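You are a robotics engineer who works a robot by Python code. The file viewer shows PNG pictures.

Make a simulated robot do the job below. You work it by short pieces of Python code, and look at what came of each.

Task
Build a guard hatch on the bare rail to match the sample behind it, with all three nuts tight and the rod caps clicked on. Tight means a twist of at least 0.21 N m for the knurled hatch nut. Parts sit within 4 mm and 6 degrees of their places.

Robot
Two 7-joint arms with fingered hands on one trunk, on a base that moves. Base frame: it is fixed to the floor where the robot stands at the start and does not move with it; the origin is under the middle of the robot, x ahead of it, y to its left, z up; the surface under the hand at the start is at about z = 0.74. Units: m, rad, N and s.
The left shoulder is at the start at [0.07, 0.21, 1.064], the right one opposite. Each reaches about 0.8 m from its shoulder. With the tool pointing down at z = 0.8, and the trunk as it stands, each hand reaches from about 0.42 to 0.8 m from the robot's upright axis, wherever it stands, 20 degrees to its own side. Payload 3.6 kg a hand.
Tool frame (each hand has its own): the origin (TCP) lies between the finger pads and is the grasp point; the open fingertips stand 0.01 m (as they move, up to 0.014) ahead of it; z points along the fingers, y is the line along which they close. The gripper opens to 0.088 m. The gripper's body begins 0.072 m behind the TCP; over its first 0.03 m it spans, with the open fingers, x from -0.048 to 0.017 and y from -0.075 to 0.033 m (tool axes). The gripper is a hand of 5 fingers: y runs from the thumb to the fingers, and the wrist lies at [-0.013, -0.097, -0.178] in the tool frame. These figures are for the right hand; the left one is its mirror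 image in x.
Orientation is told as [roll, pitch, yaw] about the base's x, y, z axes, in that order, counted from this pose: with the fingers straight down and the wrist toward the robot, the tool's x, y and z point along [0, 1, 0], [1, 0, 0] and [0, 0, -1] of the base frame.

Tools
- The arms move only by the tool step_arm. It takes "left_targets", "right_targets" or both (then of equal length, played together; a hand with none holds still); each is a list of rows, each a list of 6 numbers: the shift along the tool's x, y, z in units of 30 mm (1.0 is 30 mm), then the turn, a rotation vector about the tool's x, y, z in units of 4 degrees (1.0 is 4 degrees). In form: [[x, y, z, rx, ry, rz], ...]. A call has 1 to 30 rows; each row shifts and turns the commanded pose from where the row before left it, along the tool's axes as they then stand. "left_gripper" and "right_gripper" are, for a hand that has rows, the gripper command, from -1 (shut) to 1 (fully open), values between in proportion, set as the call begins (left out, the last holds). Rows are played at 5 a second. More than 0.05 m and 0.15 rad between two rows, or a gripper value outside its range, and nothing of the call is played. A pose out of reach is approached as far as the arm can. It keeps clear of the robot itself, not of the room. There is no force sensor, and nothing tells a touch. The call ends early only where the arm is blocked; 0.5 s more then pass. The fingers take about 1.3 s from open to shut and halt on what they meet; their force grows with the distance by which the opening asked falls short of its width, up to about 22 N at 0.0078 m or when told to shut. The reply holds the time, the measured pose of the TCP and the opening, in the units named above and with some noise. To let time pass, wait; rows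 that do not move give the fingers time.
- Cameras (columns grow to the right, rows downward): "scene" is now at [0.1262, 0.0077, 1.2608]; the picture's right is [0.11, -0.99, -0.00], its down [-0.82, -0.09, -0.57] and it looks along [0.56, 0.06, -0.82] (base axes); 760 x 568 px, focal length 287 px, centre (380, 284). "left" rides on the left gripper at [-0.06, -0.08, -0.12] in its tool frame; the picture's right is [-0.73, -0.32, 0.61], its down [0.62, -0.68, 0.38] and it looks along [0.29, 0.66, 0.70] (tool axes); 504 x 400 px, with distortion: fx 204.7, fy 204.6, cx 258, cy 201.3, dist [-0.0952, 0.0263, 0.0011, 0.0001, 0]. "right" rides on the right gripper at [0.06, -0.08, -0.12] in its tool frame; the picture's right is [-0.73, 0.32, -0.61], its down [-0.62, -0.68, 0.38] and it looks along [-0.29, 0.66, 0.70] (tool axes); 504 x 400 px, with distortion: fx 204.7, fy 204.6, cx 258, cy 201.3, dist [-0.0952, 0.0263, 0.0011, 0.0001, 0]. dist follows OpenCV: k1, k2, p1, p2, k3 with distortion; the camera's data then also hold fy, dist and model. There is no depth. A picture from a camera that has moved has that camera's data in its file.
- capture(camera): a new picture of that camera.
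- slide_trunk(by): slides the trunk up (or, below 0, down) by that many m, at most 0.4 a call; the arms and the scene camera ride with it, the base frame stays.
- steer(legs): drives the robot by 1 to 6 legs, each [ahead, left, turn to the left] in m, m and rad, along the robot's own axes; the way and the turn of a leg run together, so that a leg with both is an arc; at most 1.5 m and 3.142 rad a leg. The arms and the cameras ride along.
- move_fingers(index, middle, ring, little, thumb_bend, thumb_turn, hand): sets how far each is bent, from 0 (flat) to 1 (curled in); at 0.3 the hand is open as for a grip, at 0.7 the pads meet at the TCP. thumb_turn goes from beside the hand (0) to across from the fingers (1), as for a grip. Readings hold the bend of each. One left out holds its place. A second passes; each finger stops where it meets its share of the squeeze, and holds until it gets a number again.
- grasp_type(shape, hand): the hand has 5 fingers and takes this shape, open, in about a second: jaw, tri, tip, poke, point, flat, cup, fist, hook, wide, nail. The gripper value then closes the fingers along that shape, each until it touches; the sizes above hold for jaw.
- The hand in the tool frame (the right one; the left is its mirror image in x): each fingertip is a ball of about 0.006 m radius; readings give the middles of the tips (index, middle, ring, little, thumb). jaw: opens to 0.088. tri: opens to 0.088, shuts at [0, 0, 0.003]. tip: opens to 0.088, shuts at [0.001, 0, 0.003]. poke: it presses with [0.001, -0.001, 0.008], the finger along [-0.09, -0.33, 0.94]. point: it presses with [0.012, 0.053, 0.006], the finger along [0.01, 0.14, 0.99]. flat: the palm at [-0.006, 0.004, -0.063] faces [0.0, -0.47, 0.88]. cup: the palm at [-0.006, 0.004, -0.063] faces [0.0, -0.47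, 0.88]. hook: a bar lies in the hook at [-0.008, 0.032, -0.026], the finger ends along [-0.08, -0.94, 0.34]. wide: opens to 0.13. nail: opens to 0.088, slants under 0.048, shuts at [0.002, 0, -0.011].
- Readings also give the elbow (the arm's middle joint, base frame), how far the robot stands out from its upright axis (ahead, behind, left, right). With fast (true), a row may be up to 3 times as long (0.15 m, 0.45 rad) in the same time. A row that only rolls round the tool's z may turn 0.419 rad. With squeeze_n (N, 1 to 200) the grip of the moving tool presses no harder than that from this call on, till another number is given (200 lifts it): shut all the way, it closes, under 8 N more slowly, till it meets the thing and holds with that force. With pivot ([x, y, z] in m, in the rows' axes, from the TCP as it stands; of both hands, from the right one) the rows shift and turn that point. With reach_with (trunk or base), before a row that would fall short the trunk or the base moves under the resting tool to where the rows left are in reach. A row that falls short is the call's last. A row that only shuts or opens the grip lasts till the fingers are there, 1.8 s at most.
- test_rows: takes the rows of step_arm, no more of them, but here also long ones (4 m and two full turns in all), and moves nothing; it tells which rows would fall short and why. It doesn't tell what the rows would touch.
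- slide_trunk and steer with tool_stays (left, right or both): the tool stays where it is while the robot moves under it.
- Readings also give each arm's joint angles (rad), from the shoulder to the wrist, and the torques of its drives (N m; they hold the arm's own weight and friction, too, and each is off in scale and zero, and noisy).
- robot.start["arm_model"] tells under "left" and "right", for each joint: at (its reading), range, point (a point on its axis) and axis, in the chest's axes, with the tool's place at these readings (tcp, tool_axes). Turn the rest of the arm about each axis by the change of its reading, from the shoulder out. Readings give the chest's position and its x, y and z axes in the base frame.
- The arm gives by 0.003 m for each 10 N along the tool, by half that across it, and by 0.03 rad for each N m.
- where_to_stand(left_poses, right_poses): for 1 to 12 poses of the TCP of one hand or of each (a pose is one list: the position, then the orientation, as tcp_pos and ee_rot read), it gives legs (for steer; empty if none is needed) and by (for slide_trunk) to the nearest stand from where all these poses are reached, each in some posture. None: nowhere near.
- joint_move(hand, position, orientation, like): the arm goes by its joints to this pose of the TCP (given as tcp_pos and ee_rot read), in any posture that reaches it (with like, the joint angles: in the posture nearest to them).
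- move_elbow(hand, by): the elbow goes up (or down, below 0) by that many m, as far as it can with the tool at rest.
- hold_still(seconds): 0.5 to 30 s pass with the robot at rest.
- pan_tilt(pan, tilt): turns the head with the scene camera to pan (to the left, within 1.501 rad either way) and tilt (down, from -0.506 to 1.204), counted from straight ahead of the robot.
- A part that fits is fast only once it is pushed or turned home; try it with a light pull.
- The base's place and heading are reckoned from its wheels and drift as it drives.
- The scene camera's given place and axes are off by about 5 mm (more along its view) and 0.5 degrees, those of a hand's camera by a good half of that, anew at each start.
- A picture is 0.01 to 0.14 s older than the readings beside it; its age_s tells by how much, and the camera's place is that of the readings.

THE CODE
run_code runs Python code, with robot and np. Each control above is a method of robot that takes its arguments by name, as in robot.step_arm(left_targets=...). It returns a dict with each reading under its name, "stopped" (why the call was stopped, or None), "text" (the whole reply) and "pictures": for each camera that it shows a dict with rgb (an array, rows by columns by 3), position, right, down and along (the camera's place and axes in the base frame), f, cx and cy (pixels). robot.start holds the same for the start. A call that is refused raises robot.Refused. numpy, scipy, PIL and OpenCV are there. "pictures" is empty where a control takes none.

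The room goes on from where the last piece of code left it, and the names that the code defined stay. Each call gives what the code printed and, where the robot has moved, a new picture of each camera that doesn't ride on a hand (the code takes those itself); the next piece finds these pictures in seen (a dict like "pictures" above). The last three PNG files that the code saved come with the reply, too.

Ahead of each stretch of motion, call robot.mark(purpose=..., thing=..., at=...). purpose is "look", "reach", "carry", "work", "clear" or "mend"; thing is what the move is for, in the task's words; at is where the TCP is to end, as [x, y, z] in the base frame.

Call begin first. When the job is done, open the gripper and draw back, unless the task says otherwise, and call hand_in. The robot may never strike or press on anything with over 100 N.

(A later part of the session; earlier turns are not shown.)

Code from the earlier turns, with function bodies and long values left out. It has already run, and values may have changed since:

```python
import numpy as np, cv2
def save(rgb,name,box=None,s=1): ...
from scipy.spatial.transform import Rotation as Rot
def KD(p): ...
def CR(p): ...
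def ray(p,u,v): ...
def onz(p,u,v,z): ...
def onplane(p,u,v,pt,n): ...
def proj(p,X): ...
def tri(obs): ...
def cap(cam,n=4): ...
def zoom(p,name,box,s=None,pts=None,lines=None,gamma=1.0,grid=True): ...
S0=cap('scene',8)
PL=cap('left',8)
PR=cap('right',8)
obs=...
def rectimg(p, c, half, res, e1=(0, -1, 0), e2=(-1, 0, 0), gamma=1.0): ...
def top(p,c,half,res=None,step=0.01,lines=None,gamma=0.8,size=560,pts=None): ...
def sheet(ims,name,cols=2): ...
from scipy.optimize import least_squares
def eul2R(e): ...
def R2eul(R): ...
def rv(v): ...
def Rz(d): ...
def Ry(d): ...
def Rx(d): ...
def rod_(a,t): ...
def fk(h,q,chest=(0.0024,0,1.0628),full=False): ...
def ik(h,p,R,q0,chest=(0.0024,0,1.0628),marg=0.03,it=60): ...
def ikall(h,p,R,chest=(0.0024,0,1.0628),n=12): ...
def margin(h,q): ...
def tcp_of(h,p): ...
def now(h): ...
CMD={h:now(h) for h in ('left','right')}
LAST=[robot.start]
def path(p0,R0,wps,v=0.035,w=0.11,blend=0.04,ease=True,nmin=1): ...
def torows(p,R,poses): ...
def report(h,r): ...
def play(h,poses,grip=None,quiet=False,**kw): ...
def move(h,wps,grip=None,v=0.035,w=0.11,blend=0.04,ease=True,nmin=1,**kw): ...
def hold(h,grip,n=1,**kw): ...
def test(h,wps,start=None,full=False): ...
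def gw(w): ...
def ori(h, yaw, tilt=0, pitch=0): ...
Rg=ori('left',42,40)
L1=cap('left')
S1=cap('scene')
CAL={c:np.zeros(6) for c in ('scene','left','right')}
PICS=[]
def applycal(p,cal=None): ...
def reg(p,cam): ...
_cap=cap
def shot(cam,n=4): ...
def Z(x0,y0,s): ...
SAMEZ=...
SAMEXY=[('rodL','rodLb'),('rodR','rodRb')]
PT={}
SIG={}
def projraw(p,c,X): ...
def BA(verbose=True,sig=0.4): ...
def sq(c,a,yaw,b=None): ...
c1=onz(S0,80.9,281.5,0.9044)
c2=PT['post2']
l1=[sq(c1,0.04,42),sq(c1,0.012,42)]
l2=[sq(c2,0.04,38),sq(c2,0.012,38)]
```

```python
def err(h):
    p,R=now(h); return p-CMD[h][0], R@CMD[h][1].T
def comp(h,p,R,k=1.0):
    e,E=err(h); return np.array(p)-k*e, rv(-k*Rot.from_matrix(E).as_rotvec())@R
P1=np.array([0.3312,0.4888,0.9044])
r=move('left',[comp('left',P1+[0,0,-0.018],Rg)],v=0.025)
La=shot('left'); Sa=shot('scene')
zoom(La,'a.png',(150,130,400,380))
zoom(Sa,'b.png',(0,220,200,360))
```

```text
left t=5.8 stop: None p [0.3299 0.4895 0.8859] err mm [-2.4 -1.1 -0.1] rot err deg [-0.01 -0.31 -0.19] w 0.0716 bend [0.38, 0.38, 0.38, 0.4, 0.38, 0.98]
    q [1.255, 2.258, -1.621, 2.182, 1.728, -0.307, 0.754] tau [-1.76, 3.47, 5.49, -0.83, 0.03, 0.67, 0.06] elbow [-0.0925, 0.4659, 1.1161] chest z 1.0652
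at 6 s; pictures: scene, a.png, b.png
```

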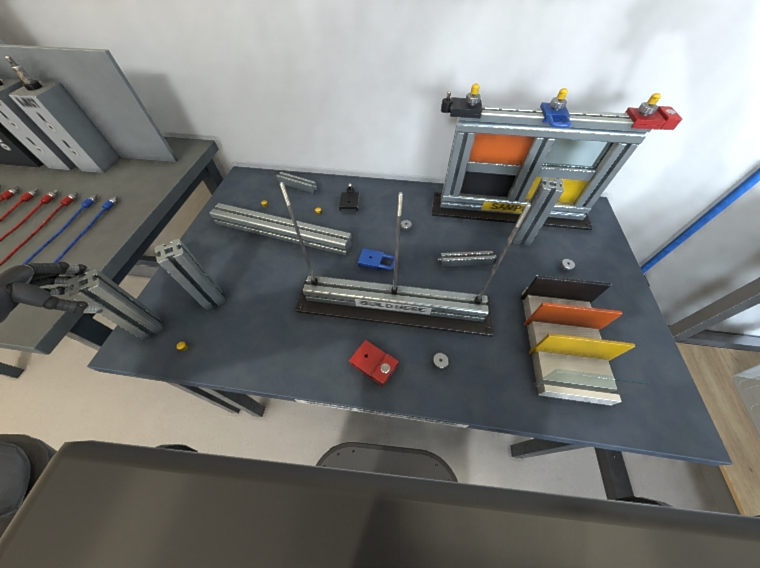

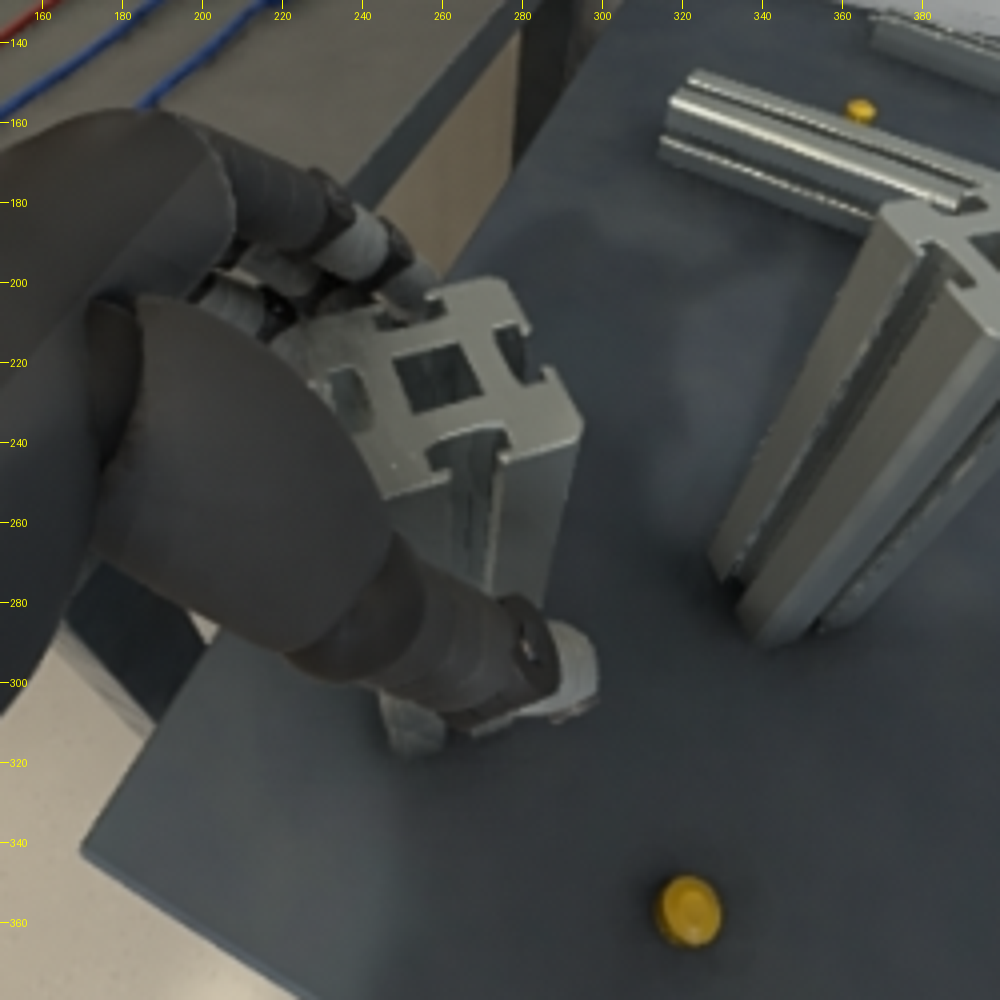

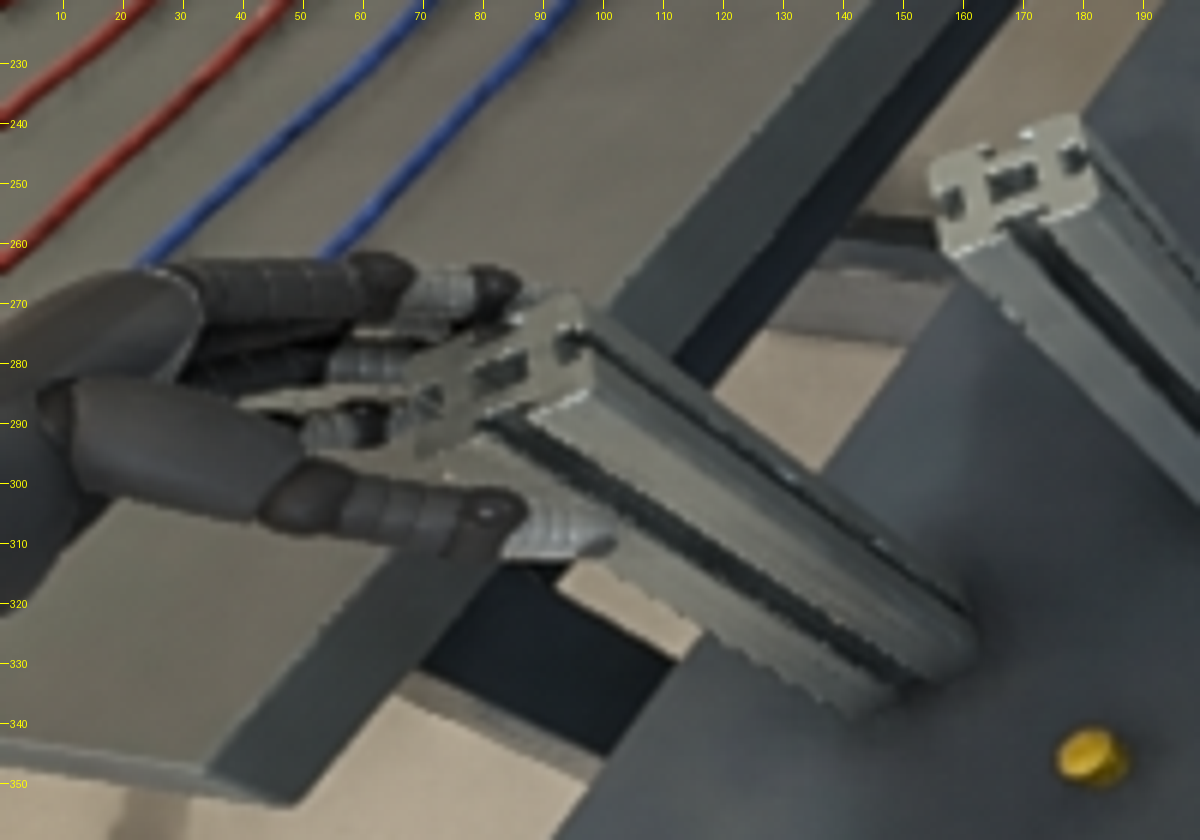

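```python
z=Z(150,130,4)
def diag(a,b,c,d):
    h=lambda p:np.array([p[0],p[1],1.]); x=np.cross(np.cross(h(a),h(c)),np.cross(h(b),h(d))); return x[:2]/x[2]
obs['post1']=[(La,*diag(z(392,358),z(459,342),z(484,394),z(415,413))),(S0,81.1,281.8)]
SAMEZ[3].append('post1')
obs['cap3'].append((La,*z(692,913))); obs['tNL'].append((La,*z(81,850))); obs['cap2'].append((La,*z(861,107)))
BA()
r=hold('left',-1)
print(r['left_fingertips'])
Lb=shot('left'); Sb=shot('scene')
c=PT['post1']
sheet([top(La,c,0.04,lines=[sq(c,.04,42),sq(c,.012,42)]),top(Lb,c,0.04,lines=[sq(c,.04,42),sq(c,.012,42)])],'a.png')
zoom(Sb,'b.png',(0,220,200,360))
```

```text
scene [-0.2 -1.3 -1.7] [0.03 0.08 0.5 ] sd [1.3 1.5 2.1] [0.11 0.11 0.12]
left [ 2.9 -0.5  0.8] [-0.21 -0.15  0.21] sd [1.5 1.2 2.2] [0.09 0.12 0.14]
right [ 1.8 -0.4  0.7] [ 0.15 -0.09 -0.1 ] sd [1.8 1.5 2. ] [0.14 0.12 0.14]
nutA [ 0.6595 -0.0007  0.7604] sd [2.6 1.  2.4] res [0.1 0.  0.1]
blue [0.5421 0.0744 0.7611] sd [2.2 0.9 2. ] res [0.1 0.2 0.1]
black [0.7272 0.1549 0.7611] sd [2.7 1.1 2. ] res [0.2 0.3 0.2 0.1]
pin [0.7748 0.1584 0.7788] sd [2.9 1.2 2. ] res [0.3 0.2 0.2 0.1]
nutB [ 0.5674 -0.3685  0.7604] sd [2.6 1.9 2.4] res [0.2 0.3]
post3 [ 0.6481 -0.2839  0.9042] sd [2.7 1.5 1.7] res [0.2 0.2]
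post2 [0.4069 0.3921 0.9043] sd [1.9 1.4 1.7] res [0.3 0.2 0.2]
rodL [0.4376 0.1725 1.0256] sd [1.8 1.  1.8] res [0.2 0.2]
rodR [ 0.425  -0.1445  1.0258] sd [1.8 1.  1.8] res [0.2 0.2]
scrL [0.4049 0.2031 0.7566] sd [1.8 0.9 1.9] res [0.1 0.4 0.2]
scrR [ 0.389  -0.1726  0.7565] sd [2.  1.2 2. ] res [0.2 0.1]
rodLb [0.4374 0.1725 0.8006] sd [1.9 1.  2.2] res [0.4 0.1]
rodRb [ 0.4251 -0.1444  0.8006] sd [1.9 1.  2.2] res [0.2 0.5]
cap1 [0.6933 0.2313 0.7565] sd [2.5 1.2 1.9] res [0.1 0.2 0.1 0.1]
cap2 [0.7076 0.3817 0.7565] sd [2.7 1.6 1.8] res [0.1 0.2 0.2 0.1]
scrL2 [0.473  0.2005 0.7565] sd [2. 1. 2.] res [0.1 0.1]
tFL [0.8752 0.5395 0.7449] sd [4.2 2.5 2.3] res [0.2 0.2]
tNL [0.2465 0.5657 0.7449] sd [1.7 2.1 2.3] res [0.5 0.2 0.4]
cap3 [0.2972 0.404  0.7565] sd [1.7 1.4 1.9] res [0.6 0.1 0.3]
post1 [0.3311 0.4901 0.9041] sd [1.9 1.9 1.7] res [0.2 0.4]
left t=7.9 stop: None p [0.3298 0.4895 0.886 ] err mm [-2.5 -1.1  0.1] rot err deg [ 0.01 -0.28 -0.17] w 0.0369 bend [0.54, 0.54, 0.55, 0.64, 0.49, 1.0]
    q [1.253, 2.258, -1.621, 2.182, 1.726, -0.307, 0.756] tau [-1.51, 3.2, 5.64, -0.75, 0.1, 0.54, 0.07] elbow [-0.0925, 0.4659, 1.1161] chest z 1.0652
[[-0.0046, 0.0226, 0.004], [0.0088, 0.0233, 0.004], [0.0227, 0.0226, 0.0], [0.0361, 0.0143, -0.01], [0.0005, -0.0304, 0.0031]]
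at 8 s; pictures: scene, a.png, b.png
```

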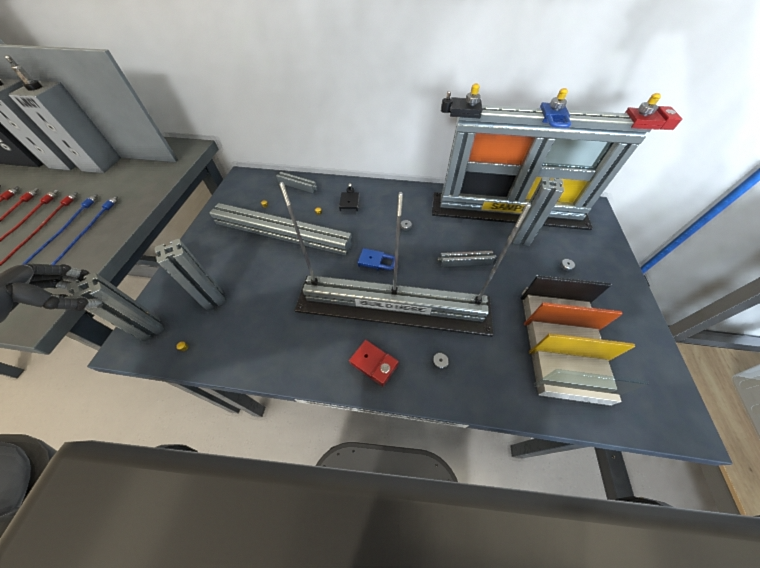

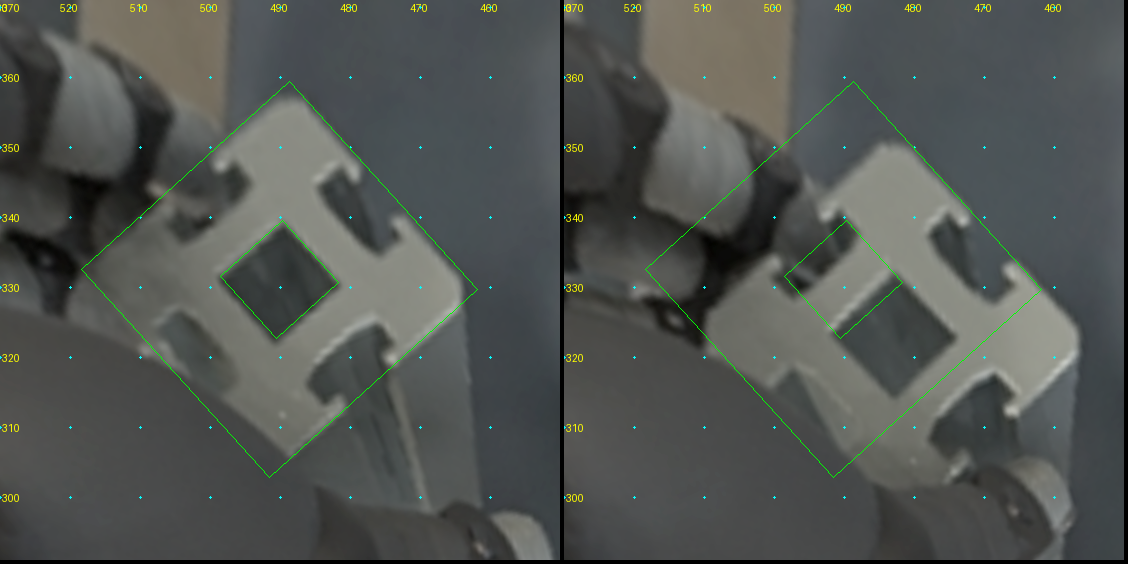

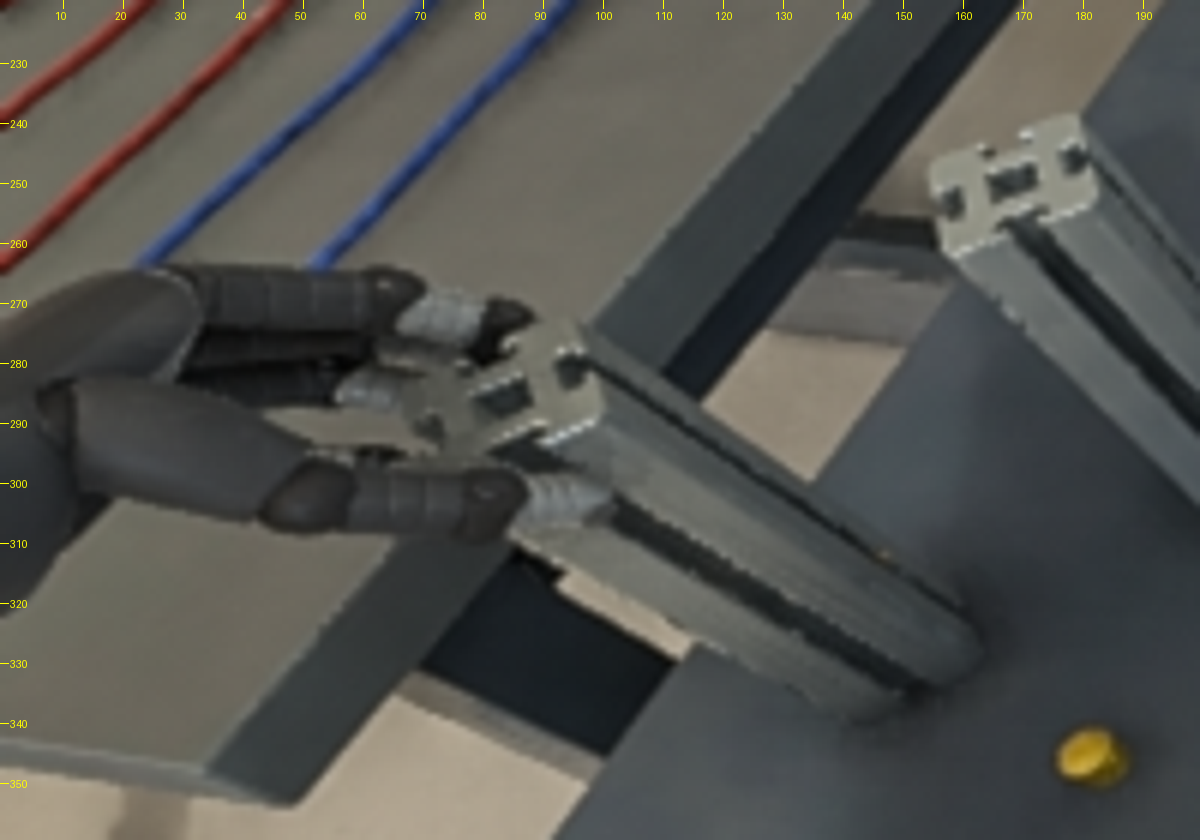

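```python
def tips(h,r=None):
    r=r or LAST[0]; p,R=now(h); return p+np.array(r[h+'_fingertips'])@R.T
def circ(c,r,n=(0,0,1),k=24):
    n=np.array(n,float);n/=np.linalg.norm(n);a=np.cross(n,[1,0,0.01]);a/=np.linalg.norm(a);b=np.cross(n,a)
    t=np.linspace(0,2*np.pi,k+1); return np.array(c)+r*(np.outer(np.cos(t),a)+np.outer(np.sin(t),b))
def balls(p,T,r=0.006): return [circ(t,r,t-p['position']) for t in T]
T=tips('left')
zoom(Lb,'a.png',(200,160,320,330),lines=balls(Lb,T))
zoom(Sb,'b.png',(50,250,180,350),lines=balls(Sb,T))
print(tri([(Sb,*Z(0,220,6)(503,399)),(Lb,*proj(Lb,[0.3225,0.4828,0.9041])[0])]))
```

```text
(array([0.3233, 0.4829, 0.9042]), array([0.0007, 0.0007]))
at 8 s; pictures: a.png, b.png
```

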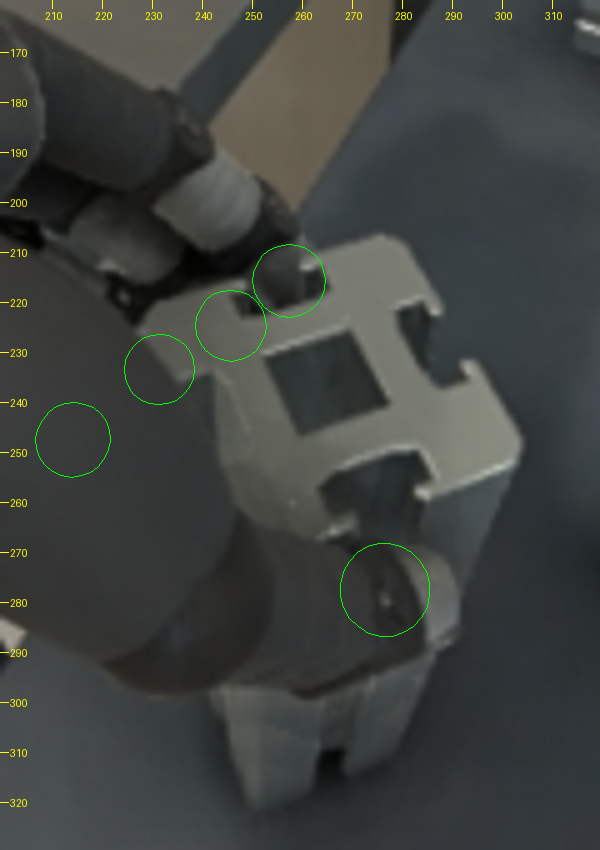

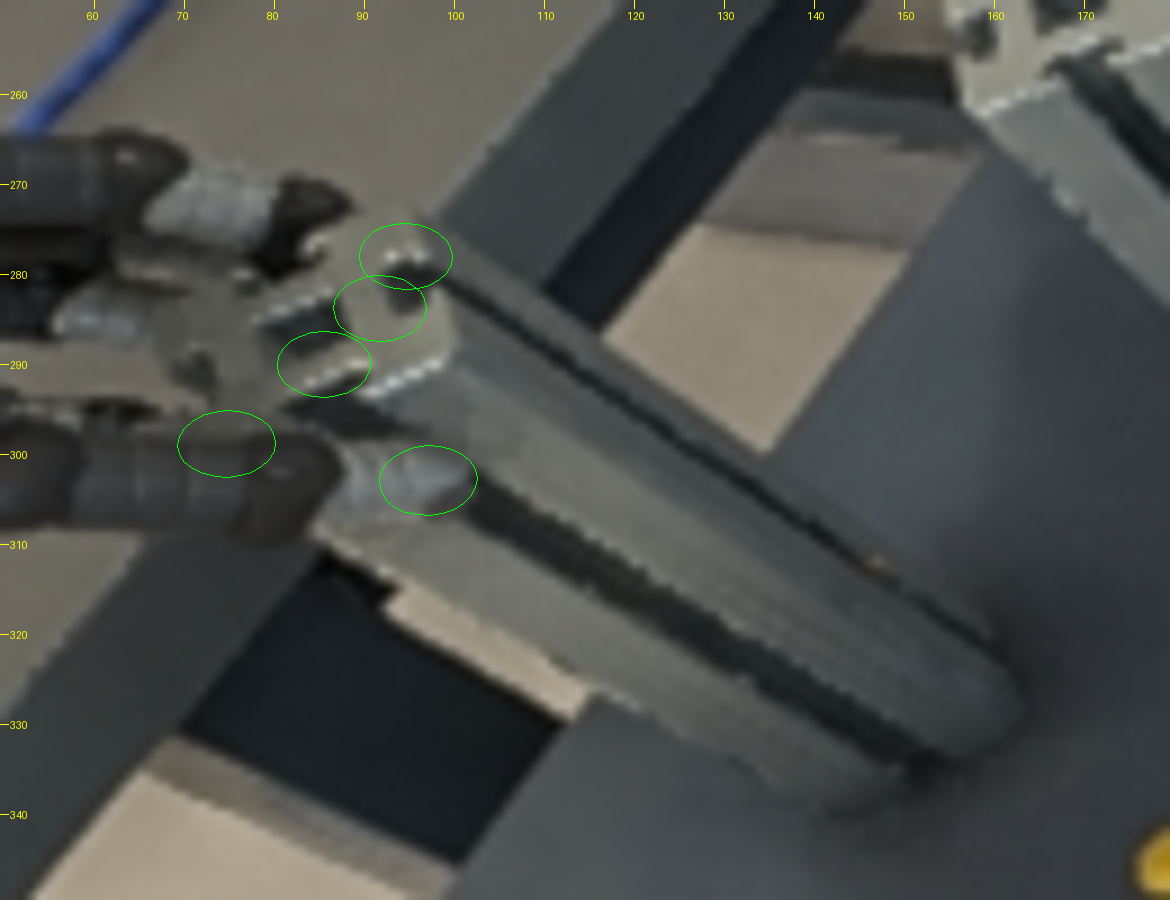

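```python
ZT=1.0257
ROD={'L':PT['rodL'].copy(),'R':PT['rodR'].copy()}; ROD['M']=(ROD['L']+ROD['R'])/2
print(ROD, onz(S0,399.1,191.6,ZT))
YAW=-np.degrees(np.arctan2(*(ROD['L']-ROD['R'])[:2])); print(YAW)
Rp=ori('left',YAW,40)
robot.mark(purpose='carry',thing='first post',at=[0.431,0.014,0.932])
r=move('left',[((0.331,0.488,0.99),Rg),((0.36,0.30,1.175),ori('left',15,40)),((0.433,0.014,1.19),Rp)],v=0.035)
print(r['left_fingertips'])
Lc=shot('left'); Sc=shot('scene'); Rc=shot('right')
save(Lc['rgb'],'a.png',None,2.5)
zoom(Sc,'b.png',(300,20,480,240))
```

```text
{'L': array([0.4376, 0.1725, 1.0256]), 'R': array([ 0.425 , -0.1445,  1.0258]), 'M': array([0.4313, 0.014 , 1.0257])} [0.4343 0.0149 1.0257]
-2.2774275209380006
left t=13.5 stop: None p [0.4318 0.0144 1.1921] err mm [-1.2  0.4  2.1] rot err deg [-0.15  0.01 -0.07] w 0.0279 bend [0.57, 0.57, 0.58, 0.63, 0.55, 1.0]
    q [-0.342, 2.471, 1.005, 1.981, 2.159, -0.696, 1.388] tau [8.62, 1.85, 4.41, -5.27, -0.1, 0.81, 0.08] elbow [0.1709, 0.3818, 1.3004] chest z 1.0644
[[-0.0042, 0.0199, 0.0039], [0.0086, 0.0197, 0.003], [0.0231, 0.0197, -0.0012], [0.036, 0.0148, -0.0097], [0.0005, -0.0251, 0.0012]]
at 13 s; pictures: scene, a.png, b.png
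```

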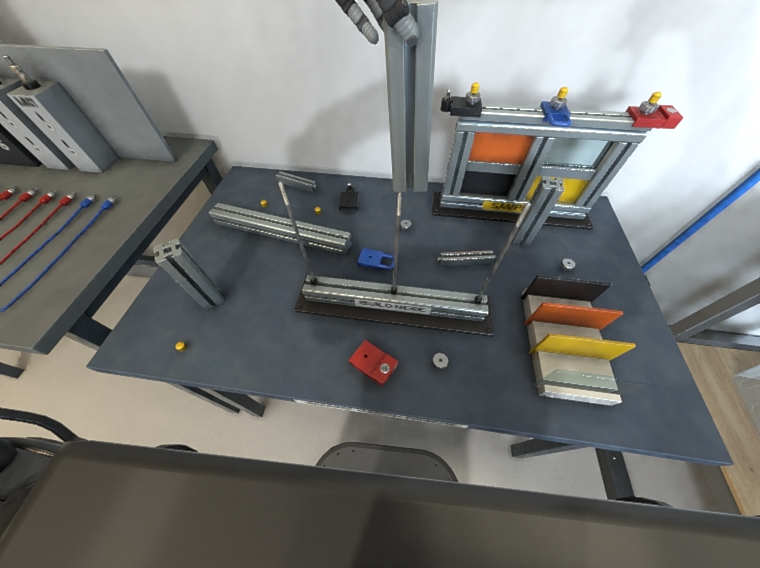

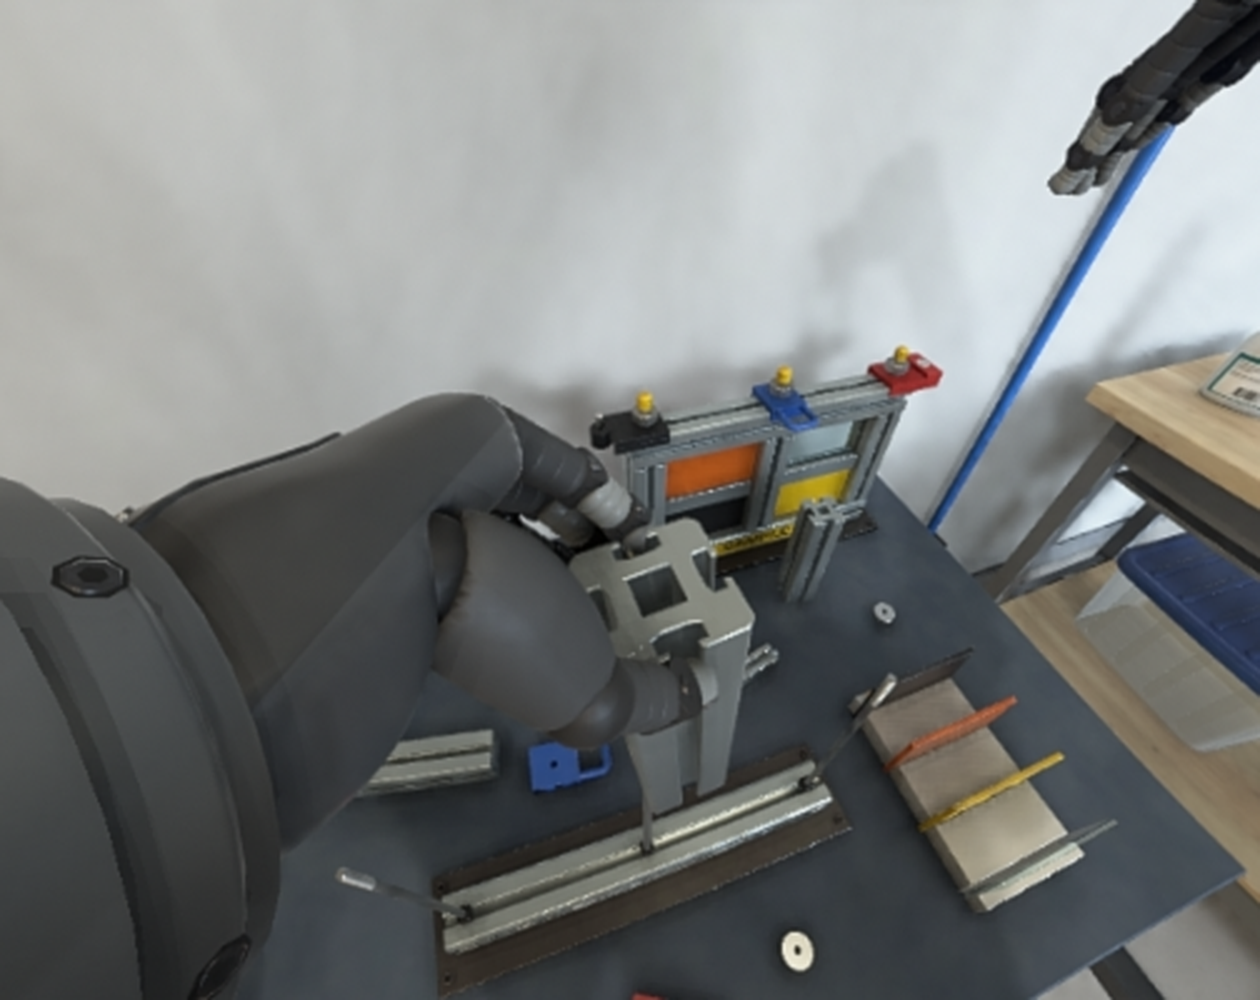

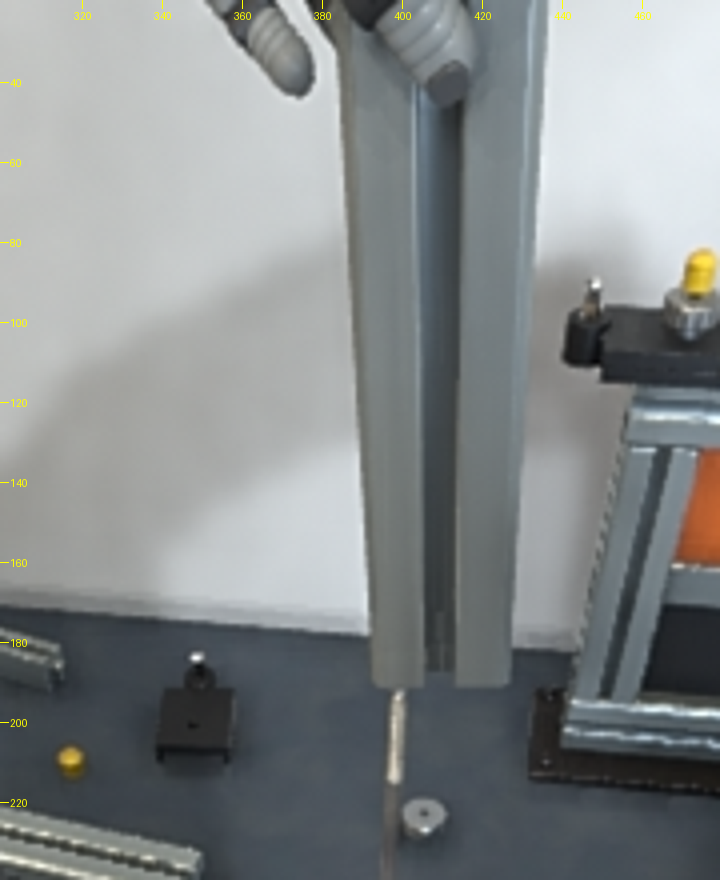

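```python
print(zoom(Lc,'a.png',(215,195,335,350),s=7))
print(zoom(Lc,'b.png',(120,280,360,400),s=5))
print(zoom(Sc,'c.png',(375,150,445,220),s=12))
```

```text
7
5
12
at 13 s; pictures: a.png, b.png, c.png
```

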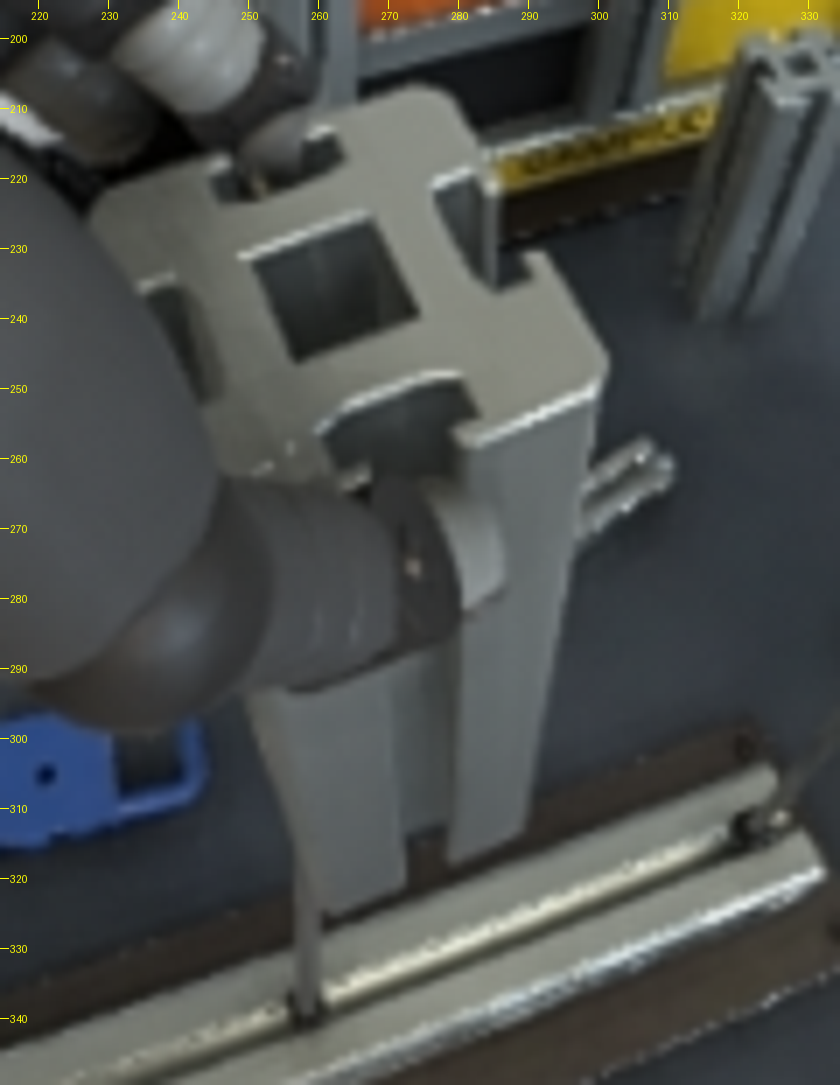

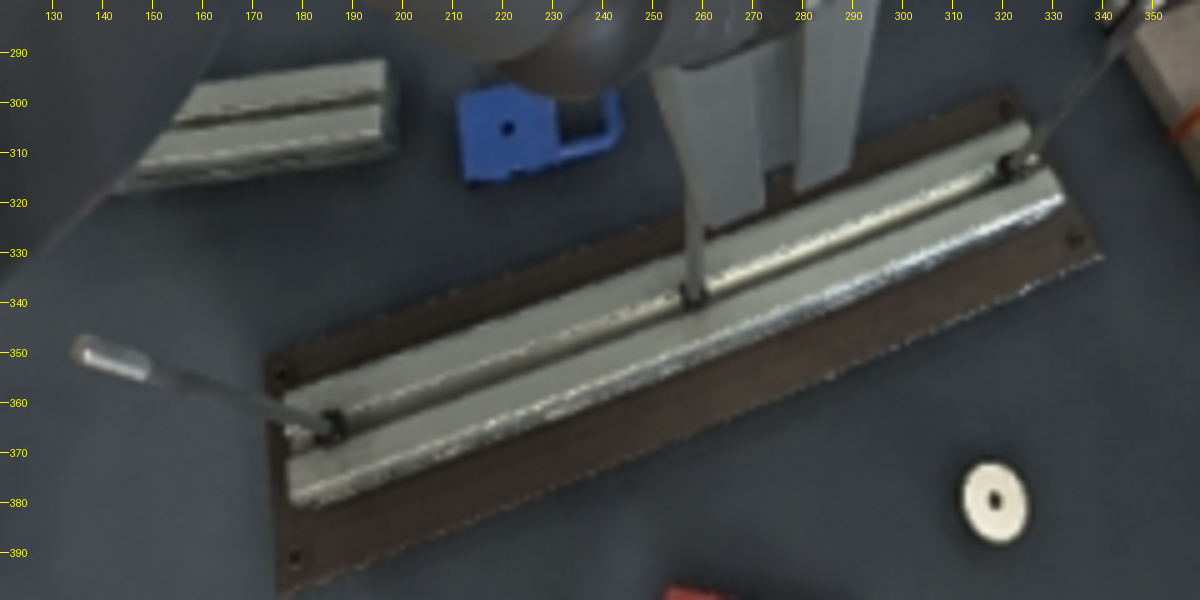

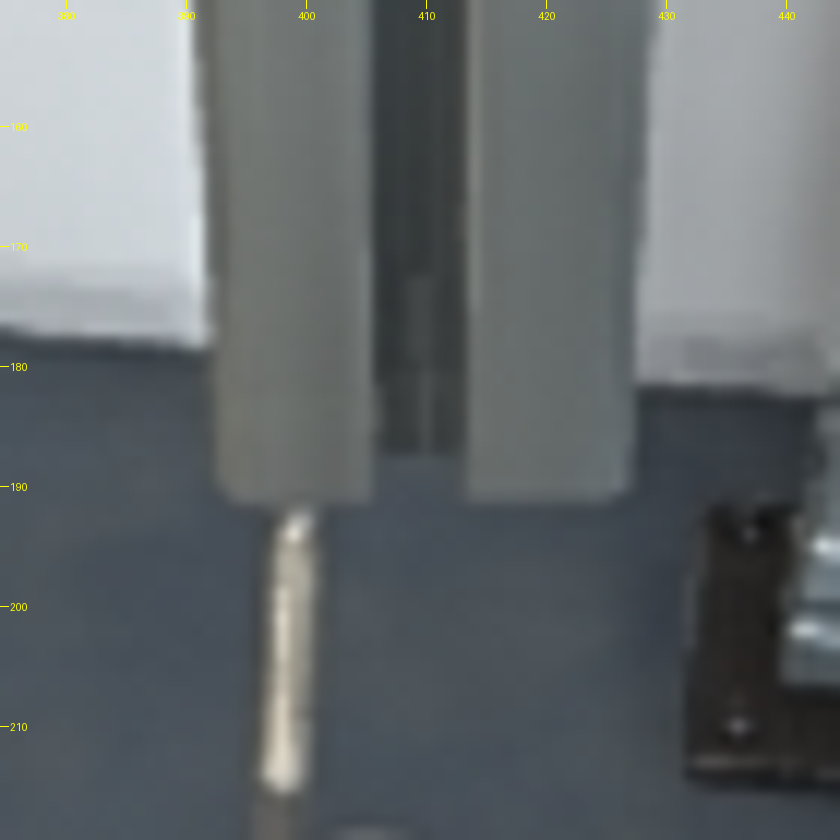

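```python
z=Z(120,280,5)
for n,a in dict(blue=(508,128),scrL=(294,557),scrL2=(281,375),scrR=(1074,239),rodL=(87,349)).items(): obs[n].append((Lc,*z(*a)))
obs['scrR2']=[(Lc,*z(1006,105)),(PR,*Z(0,200,5)(453,427))]; SAMEZ[0].append('scrR2')
obs['nutC']=[(Lc,*z(995,500)),(S0,*Z(280,270,5)(804,452))]; SAMEZ[4].append('nutC')
obs['post3'].append((Lc,*Z(215,195,7)(805,65)))
def blob(p,u,v,r=2,dark=True):
    g=p['rgb'].astype(float).mean(2); u0,v0=int(round(u)),int(round(v)); w=g[v0-r:v0+r+1,u0-r:u0+r+1]
    w=(np.percentile(w,70)-w) if dark else (w-np.percentile(w,30)); w=np.clip(w,0,None)**2
    yy,xx=np.mgrid[-r:r+1,-r:r+1]; return u0+(w*xx).sum()/w.sum(),v0+(w*yy).sum()/w.sum()
BA()
def fitpose(pts,lns,p0,R0,prior=None,verbose=True):
    # pts: (pic, model point, (u,v)); lns: (pic, model A, model B, (u,v))
    def f(x):
        R=rv(x[3:])@R0; t=np.array(p0)+x[:3]; r=[]
        for p,m,uv in pts: r+=list(proj(p,t+R@np.array(m))[0]-uv)
        for p,A,B,uv in lns:
            o,d=ray(p,*uv); a=t+R@np.array(A)-o; b=t+R@np.array(B)-o; n=np.cross(a,b); r.append(p['f']*(n@d)/np.linalg.norm(n))
        if prior is not None: r+=list(x/np.array(prior)*0.4)
        return np.array(r)
    s=least_squares(f,np.zeros(6),x_scale=[.001]*3+[.01]*3,loss='soft_l1',f_scale=0.8)
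    R=rv(s.x[3:])@R0; t=np.array(p0)+s.x[:3]
    if verbose:
        sd=0.4*np.sqrt(np.diag(np.linalg.pinv(s.jac.T@s.jac)))
        print('pose',t,'rpy',np.round(Rot.from_matrix(R).as_euler('xyz',degrees=True),2),'sd',np.round(sd[:3]*1000,1),np.round(np.degrees(sd[3:]),2),'\n res',np.round(s.fun,1))
    return t,R
za=Z(215,195,7); zs=Z(375,150,12); H=0.16; sw=0.0045
pts=[(Lc,(.006,.006,H),za(248,262)),(Lc,(.006,-.006,H),za(371,217)),(Lc,(-.006,-.006,H),za(419,316)),(Lc,(-.006,.006,H),za(297,363)),
     (Lc,(-.02,sw,0),za(406,886)),(Lc,(-.02,-sw,0),za(450,866)),(Sc,(-.02,sw,0),zs(374,503)),(Sc,(-.02,-sw,0),zs(466,501))]
zb=Z(300,20,4)
lns=[(Sc,(-.02,-sw,0),(-.02,-sw,H),zb(464,130)),(Sc,(-.02,sw,0),(-.02,sw,H),zb(415,130))]
tp,Rpo=fitpose(pts,lns,(0.43,0.0,1.05),Rz(YAW))
def boxl(t,R,lo,hi):
    C=np.array([[x,y,z] for x in (lo[0],hi[0]) for y in (lo[1],hi[1]) for z in (lo[2],hi[2])])
    E=[(0,1),(2,3),(4,5),(6,7),(0,2),(1,3),(4,6),(5,7),(0,4),(1,5),(2,6),(3,7)]
    return [np.array(t)+np.linspace(C[a],C[b],6)@R.T for a,b in E]
ln=boxl(tp,Rpo,(-.02,-.02,0),(.02,.02,H))
zoom(Lc,'a.png',(215,195,335,350),s=6,lines=ln); zoom(Sc,'b.png',(340,0,480,220),s=4,lines=ln)
pt,Rt=now('left'); print('top',tp+Rpo@[0,0,H],'tcp',pt)
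```

```text
scene [-1.6 -0.6  0.6] [0.08 0.18 0.68] sd [1.  1.4 1.3] [0.1  0.09 0.06]
left [ 2.6 -0.7  4.3] [-0.14  0.    0.33] sd [1.3 1.  1.5] [0.08 0.09 0.07]
right [0.7 0.1 2.4] [ 0.06 -0.07  0.07] sd [1.4 1.3 1.8] [0.12 0.12 0.11]
nutA [ 0.6606 -0.0008  0.7584] sd [2.5 0.9 2.2] res [0.1 0.1 0.1]
blue [0.5434 0.0746 0.7593] sd [2.1 0.8 1.9] res [0.1 0.1 0.1 0.2]
black [0.7288 0.1546 0.7593] sd [2.6 1.  1.9] res [0.2 0.3 0.2 0.1]
pin [0.7764 0.1579 0.7771] sd [2.8 1.1 1.9] res [0.2 0.1 0.2 0. ]
nutB [ 0.5671 -0.3683  0.7584] sd [2.5 1.6 2.2] res [0.2 0.2]
post3 [ 0.6474 -0.2845  0.9021] sd [2.4 1.1 1.4] res [0.2 0.5 0.9]
post2 [0.4093 0.3928 0.9022] sd [1.6 1.3 1.4] res [0.4 0.2 0.2]
rodL [0.4396 0.1732 1.0231] sd [1.7 0.8 1.3] res [0.2 0.3 0.2]
rodR [ 0.4256 -0.1441  1.0233] sd [1.7 0.8 1.3] res [0.3 0.2]
scrL [0.4065 0.2044 0.755 ] sd [1.7 0.8 1.8] res [0.4 0.3 0.3 0.6]
scrR [ 0.3894 -0.1716  0.7549] sd [1.9 0.8 1.8] res [0.3 0.3 0.2]
rodLb [0.4394 0.1733 0.7981] sd [1.8 0.9 2. ] res [0.4 0.2]
rodRb [ 0.4257 -0.1439  0.7982] sd [1.8 0.8 1.9] res [0.1 0.6]
cap1 [0.6951 0.2311 0.7547] sd [2.5 1.2 1.7] res [0.2 0.2 0.1 0.1]
cap2 [0.7099 0.3814 0.7546] sd [2.6 1.5 1.7] res [0.  0.1 0.2 0.1]
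scrL2 [0.4744 0.2016 0.755 ] sd [1.9 0.9 1.8] res [0.  0.4 0.3]
tFL [0.8784 0.5388 0.7433] sd [3.9 2.4 2.2] res [0.2 0.2]
tNL [0.2496 0.5667 0.7432] sd [1.1 1.9 2.2] res [0.6 0.2 0.4]
cap3 [0.2996 0.4051 0.7546] sd [1.3 1.3 1.7] res [0.6 0.1 0.4]
post1 [0.3335 0.491  0.902 ] sd [1.6 1.7 1.4] res [0.3 0.5]
scrR2 [ 0.4573 -0.1752  0.755 ] sd [2.1 1.  1.8] res [0.5 0.4]
nutC [ 0.3161 -0.0789  0.7584] sd [1.7 0.8 2.2] res [0.1 0.1]
pose [0.4264 0.002  1.0471] rpy [-4.49 -0.11 -1.24] sd [0.4 0.4 0.5] [0.14 0.13 0.85] 
 res [ 0.7 -0.2 -0.4  0.5 -0.3  0.2 -0.2 -0.2 -0.4  0.2  0.1  0.1  0.1 -0.3  0.2 -0.1 -0.1 -0.7]
top [0.4263 0.0146 1.2066] tcp [0.4318 0.0144 1.1921]
at 13 s; pictures: a.png, b.png
```

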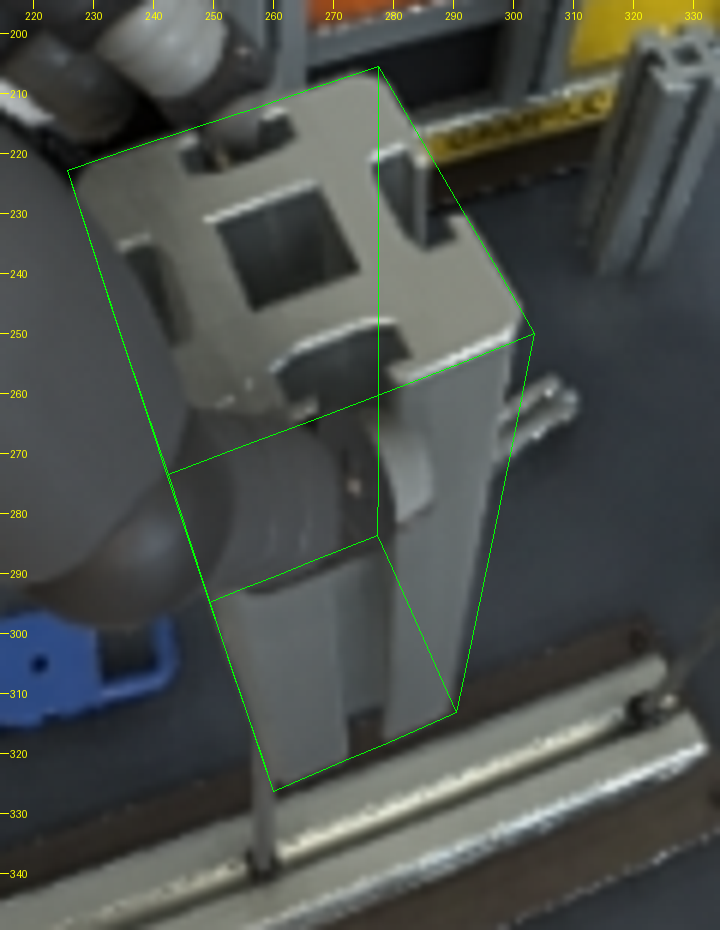

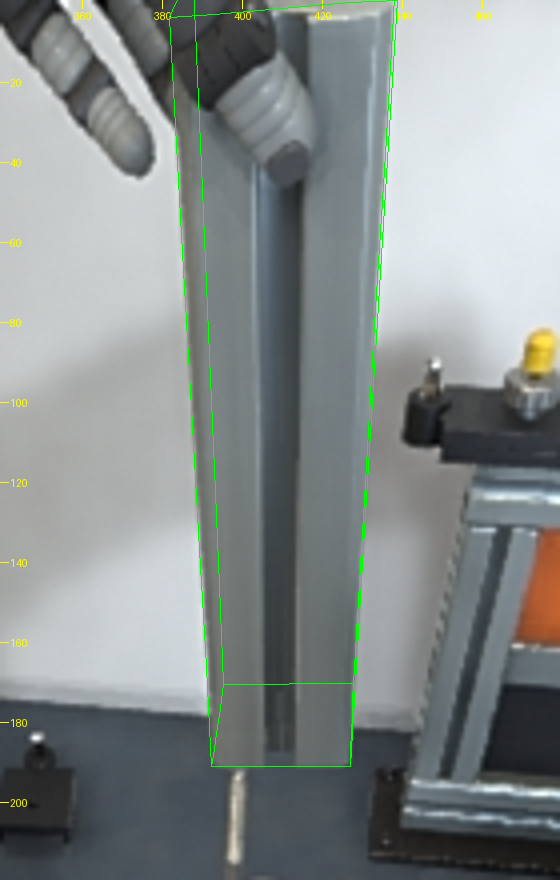

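```python
def setrods():
    global YAW,ZT
    ROD['L']=PT['rodL'].copy();ROD['R']=PT['rodR'].copy(); ROD['M']=(ROD['L']+ROD['R'])/2; ZT=ROD['M'][2]
    YAW=-np.degrees(np.arctan2(*(ROD['L']-ROD['R'])[:2])); print(ROD,YAW)
setrods()
G={}
def setG(h,t,R):
    pt,Rt=now(h); G[h]=(Rt.T@(np.array(t)-pt),Rt.T@R)
def tool_for(h,t,R):
    Rt=R@G[h][1].T; return np.array(t)-Rt@G[h][0],Rt
def part(h):
    pt,Rt=now(h); return pt+Rt@G[h][0],Rt@G[h][1]
def showpart(h):
    t,R=part(h); print('part',t,np.round(Rot.from_matrix(R).as_euler('xyz',degrees=True),2)); return t,R
setG('left',tp,Rpo)
r=move('left',[comp('left',*tool_for('left',ROD['M']+[0,0,0.007],Rz(YAW)))],v=0.012,w=0.04)
t,R=showpart('left')
Lc2=shot('left'); Sc2=shot('scene')
ln=boxl(t,R,(-.02,-.02,0),(.02,.02,H))+[np.array([ROD['M'],ROD['M']-[0,0,0.22]])]
zoom(Lc2,'a.png',(215,195,335,350),s=6,lines=ln); zoom(Sc2,'b.png',(340,20,480,250),s=4,lines=ln)
```

```text
{'L': array([0.4396, 0.1732, 1.0231]), 'R': array([ 0.4256, -0.1441,  1.0233]), 'M': array([0.4326, 0.0146, 1.0232])} -2.535061998533276
left t=14.7 stop: None p [0.4388 0.0148 1.1738] err mm [-0.5 -0.2  0.1] rot err deg [ 0.1  -0.03 -0.  ] w 0.0283 bend [0.57, 0.58, 0.58, 0.63, 0.55, 1.0]
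    q [-0.393, 2.491, 1.028, 1.969, 2.115, -0.744, 1.356] tau [8.17, 2.43, 4.62, -5.91, -0.19, 0.83, 0.1] elbow [0.1831, 0.3777, 1.299] chest z 1.0639
part [0.4334 0.0147 1.0282] [ 0.24 -0.03 -2.47]
at 15 s; pictures: scene, a.png, b.png
```

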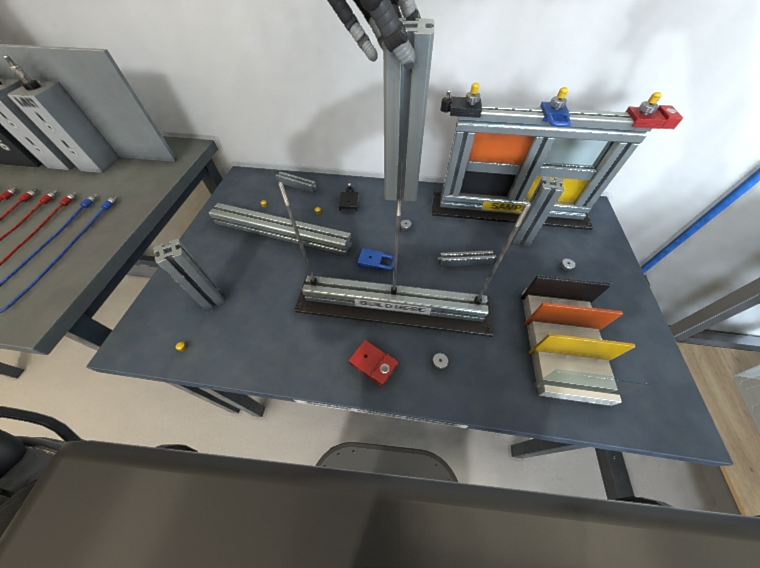

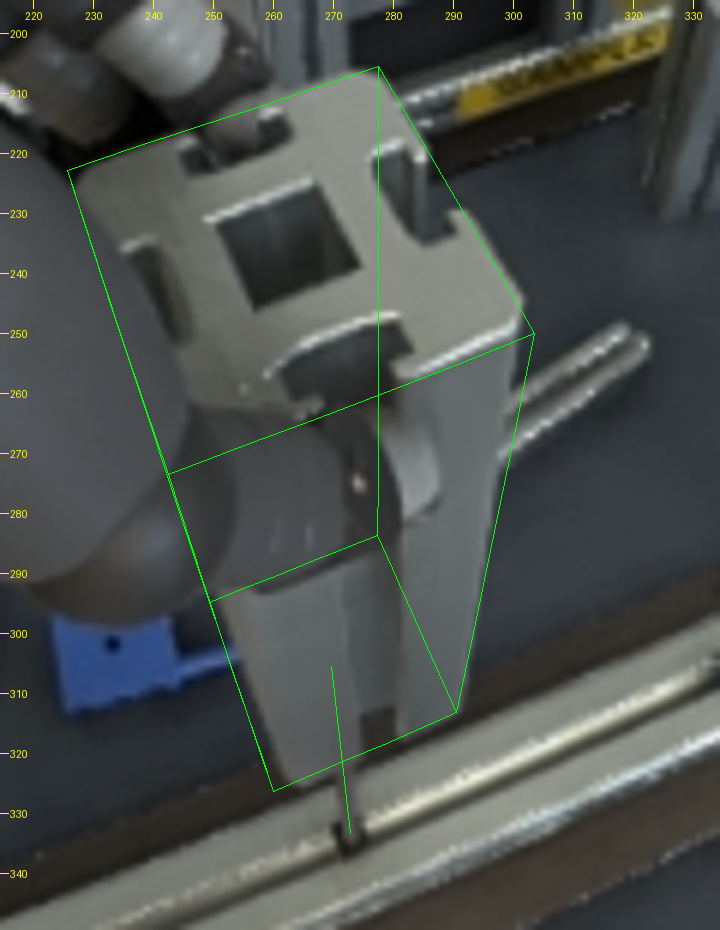

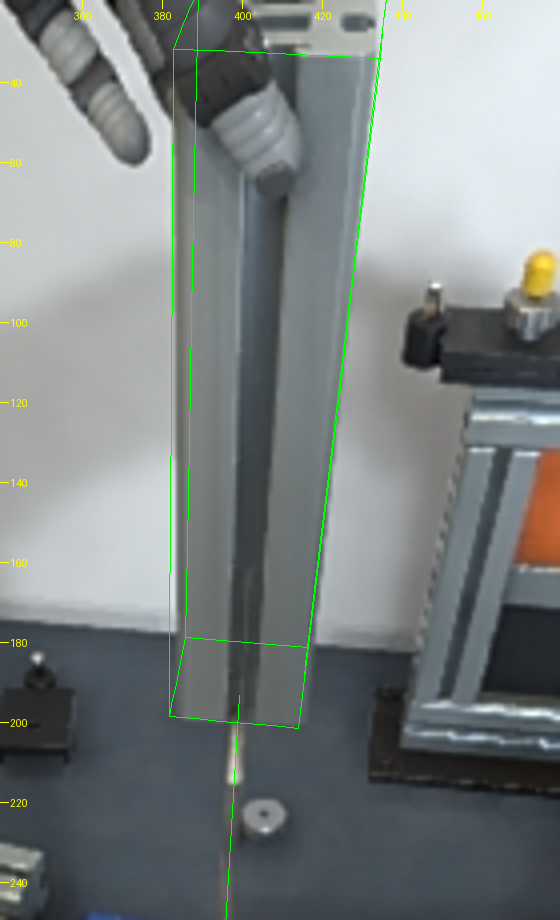

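```python
topc=t+R@[0,0,0.145]; R2=Rx(-0.75)@R; t2=topc-R2@[0,0,0.145]
setG('left',t2,R2); showpart('left')
wp=[comp('left',*tool_for('left',ROD['M']+[0,0,dz],Rz(YAW))) for dz in (0.005,-0.03)]
r=move('left',wp,v=0.008,w=0.01,blend=0.002)
t,R=showpart('left')
Lc2=shot('left'); Sc2=shot('scene')
ln=boxl(t,R,(-.02,-.02,0),(.02,.02,H))+[np.array([ROD['M'],ROD['M']-[0,0,0.22]])]
zoom(Lc2,'a.png',(215,195,335,350),s=6,lines=ln); zoom(Sc2,'b.png',(340,40,480,270),s=4,lines=ln)
```

```text
part [0.4334 0.0128 1.0283] [-0.51 -0.06 -2.47]
left t=16.6 stop: None p [0.4371 0.0148 1.1389] err mm [-1.6 -0.8  0.3] rot err deg [0.05 0.04 0.02] w 0.0283 bend [0.57, 0.58, 0.58, 0.63, 0.55, 1.0]
    q [-0.454, 2.461, 1.035, 2.058, 1.965, -0.707, 1.468] tau [8.8, 1.58, 4.46, -5.03, -0.25, 0.8, 0.14] elbow [0.1941, 0.3831, 1.2852] chest z 1.0636
part [0.4314 0.0139 0.9934] [-0.05  0.07 -2.52]
at 17 s; pictures: scene, a.png, b.png
```

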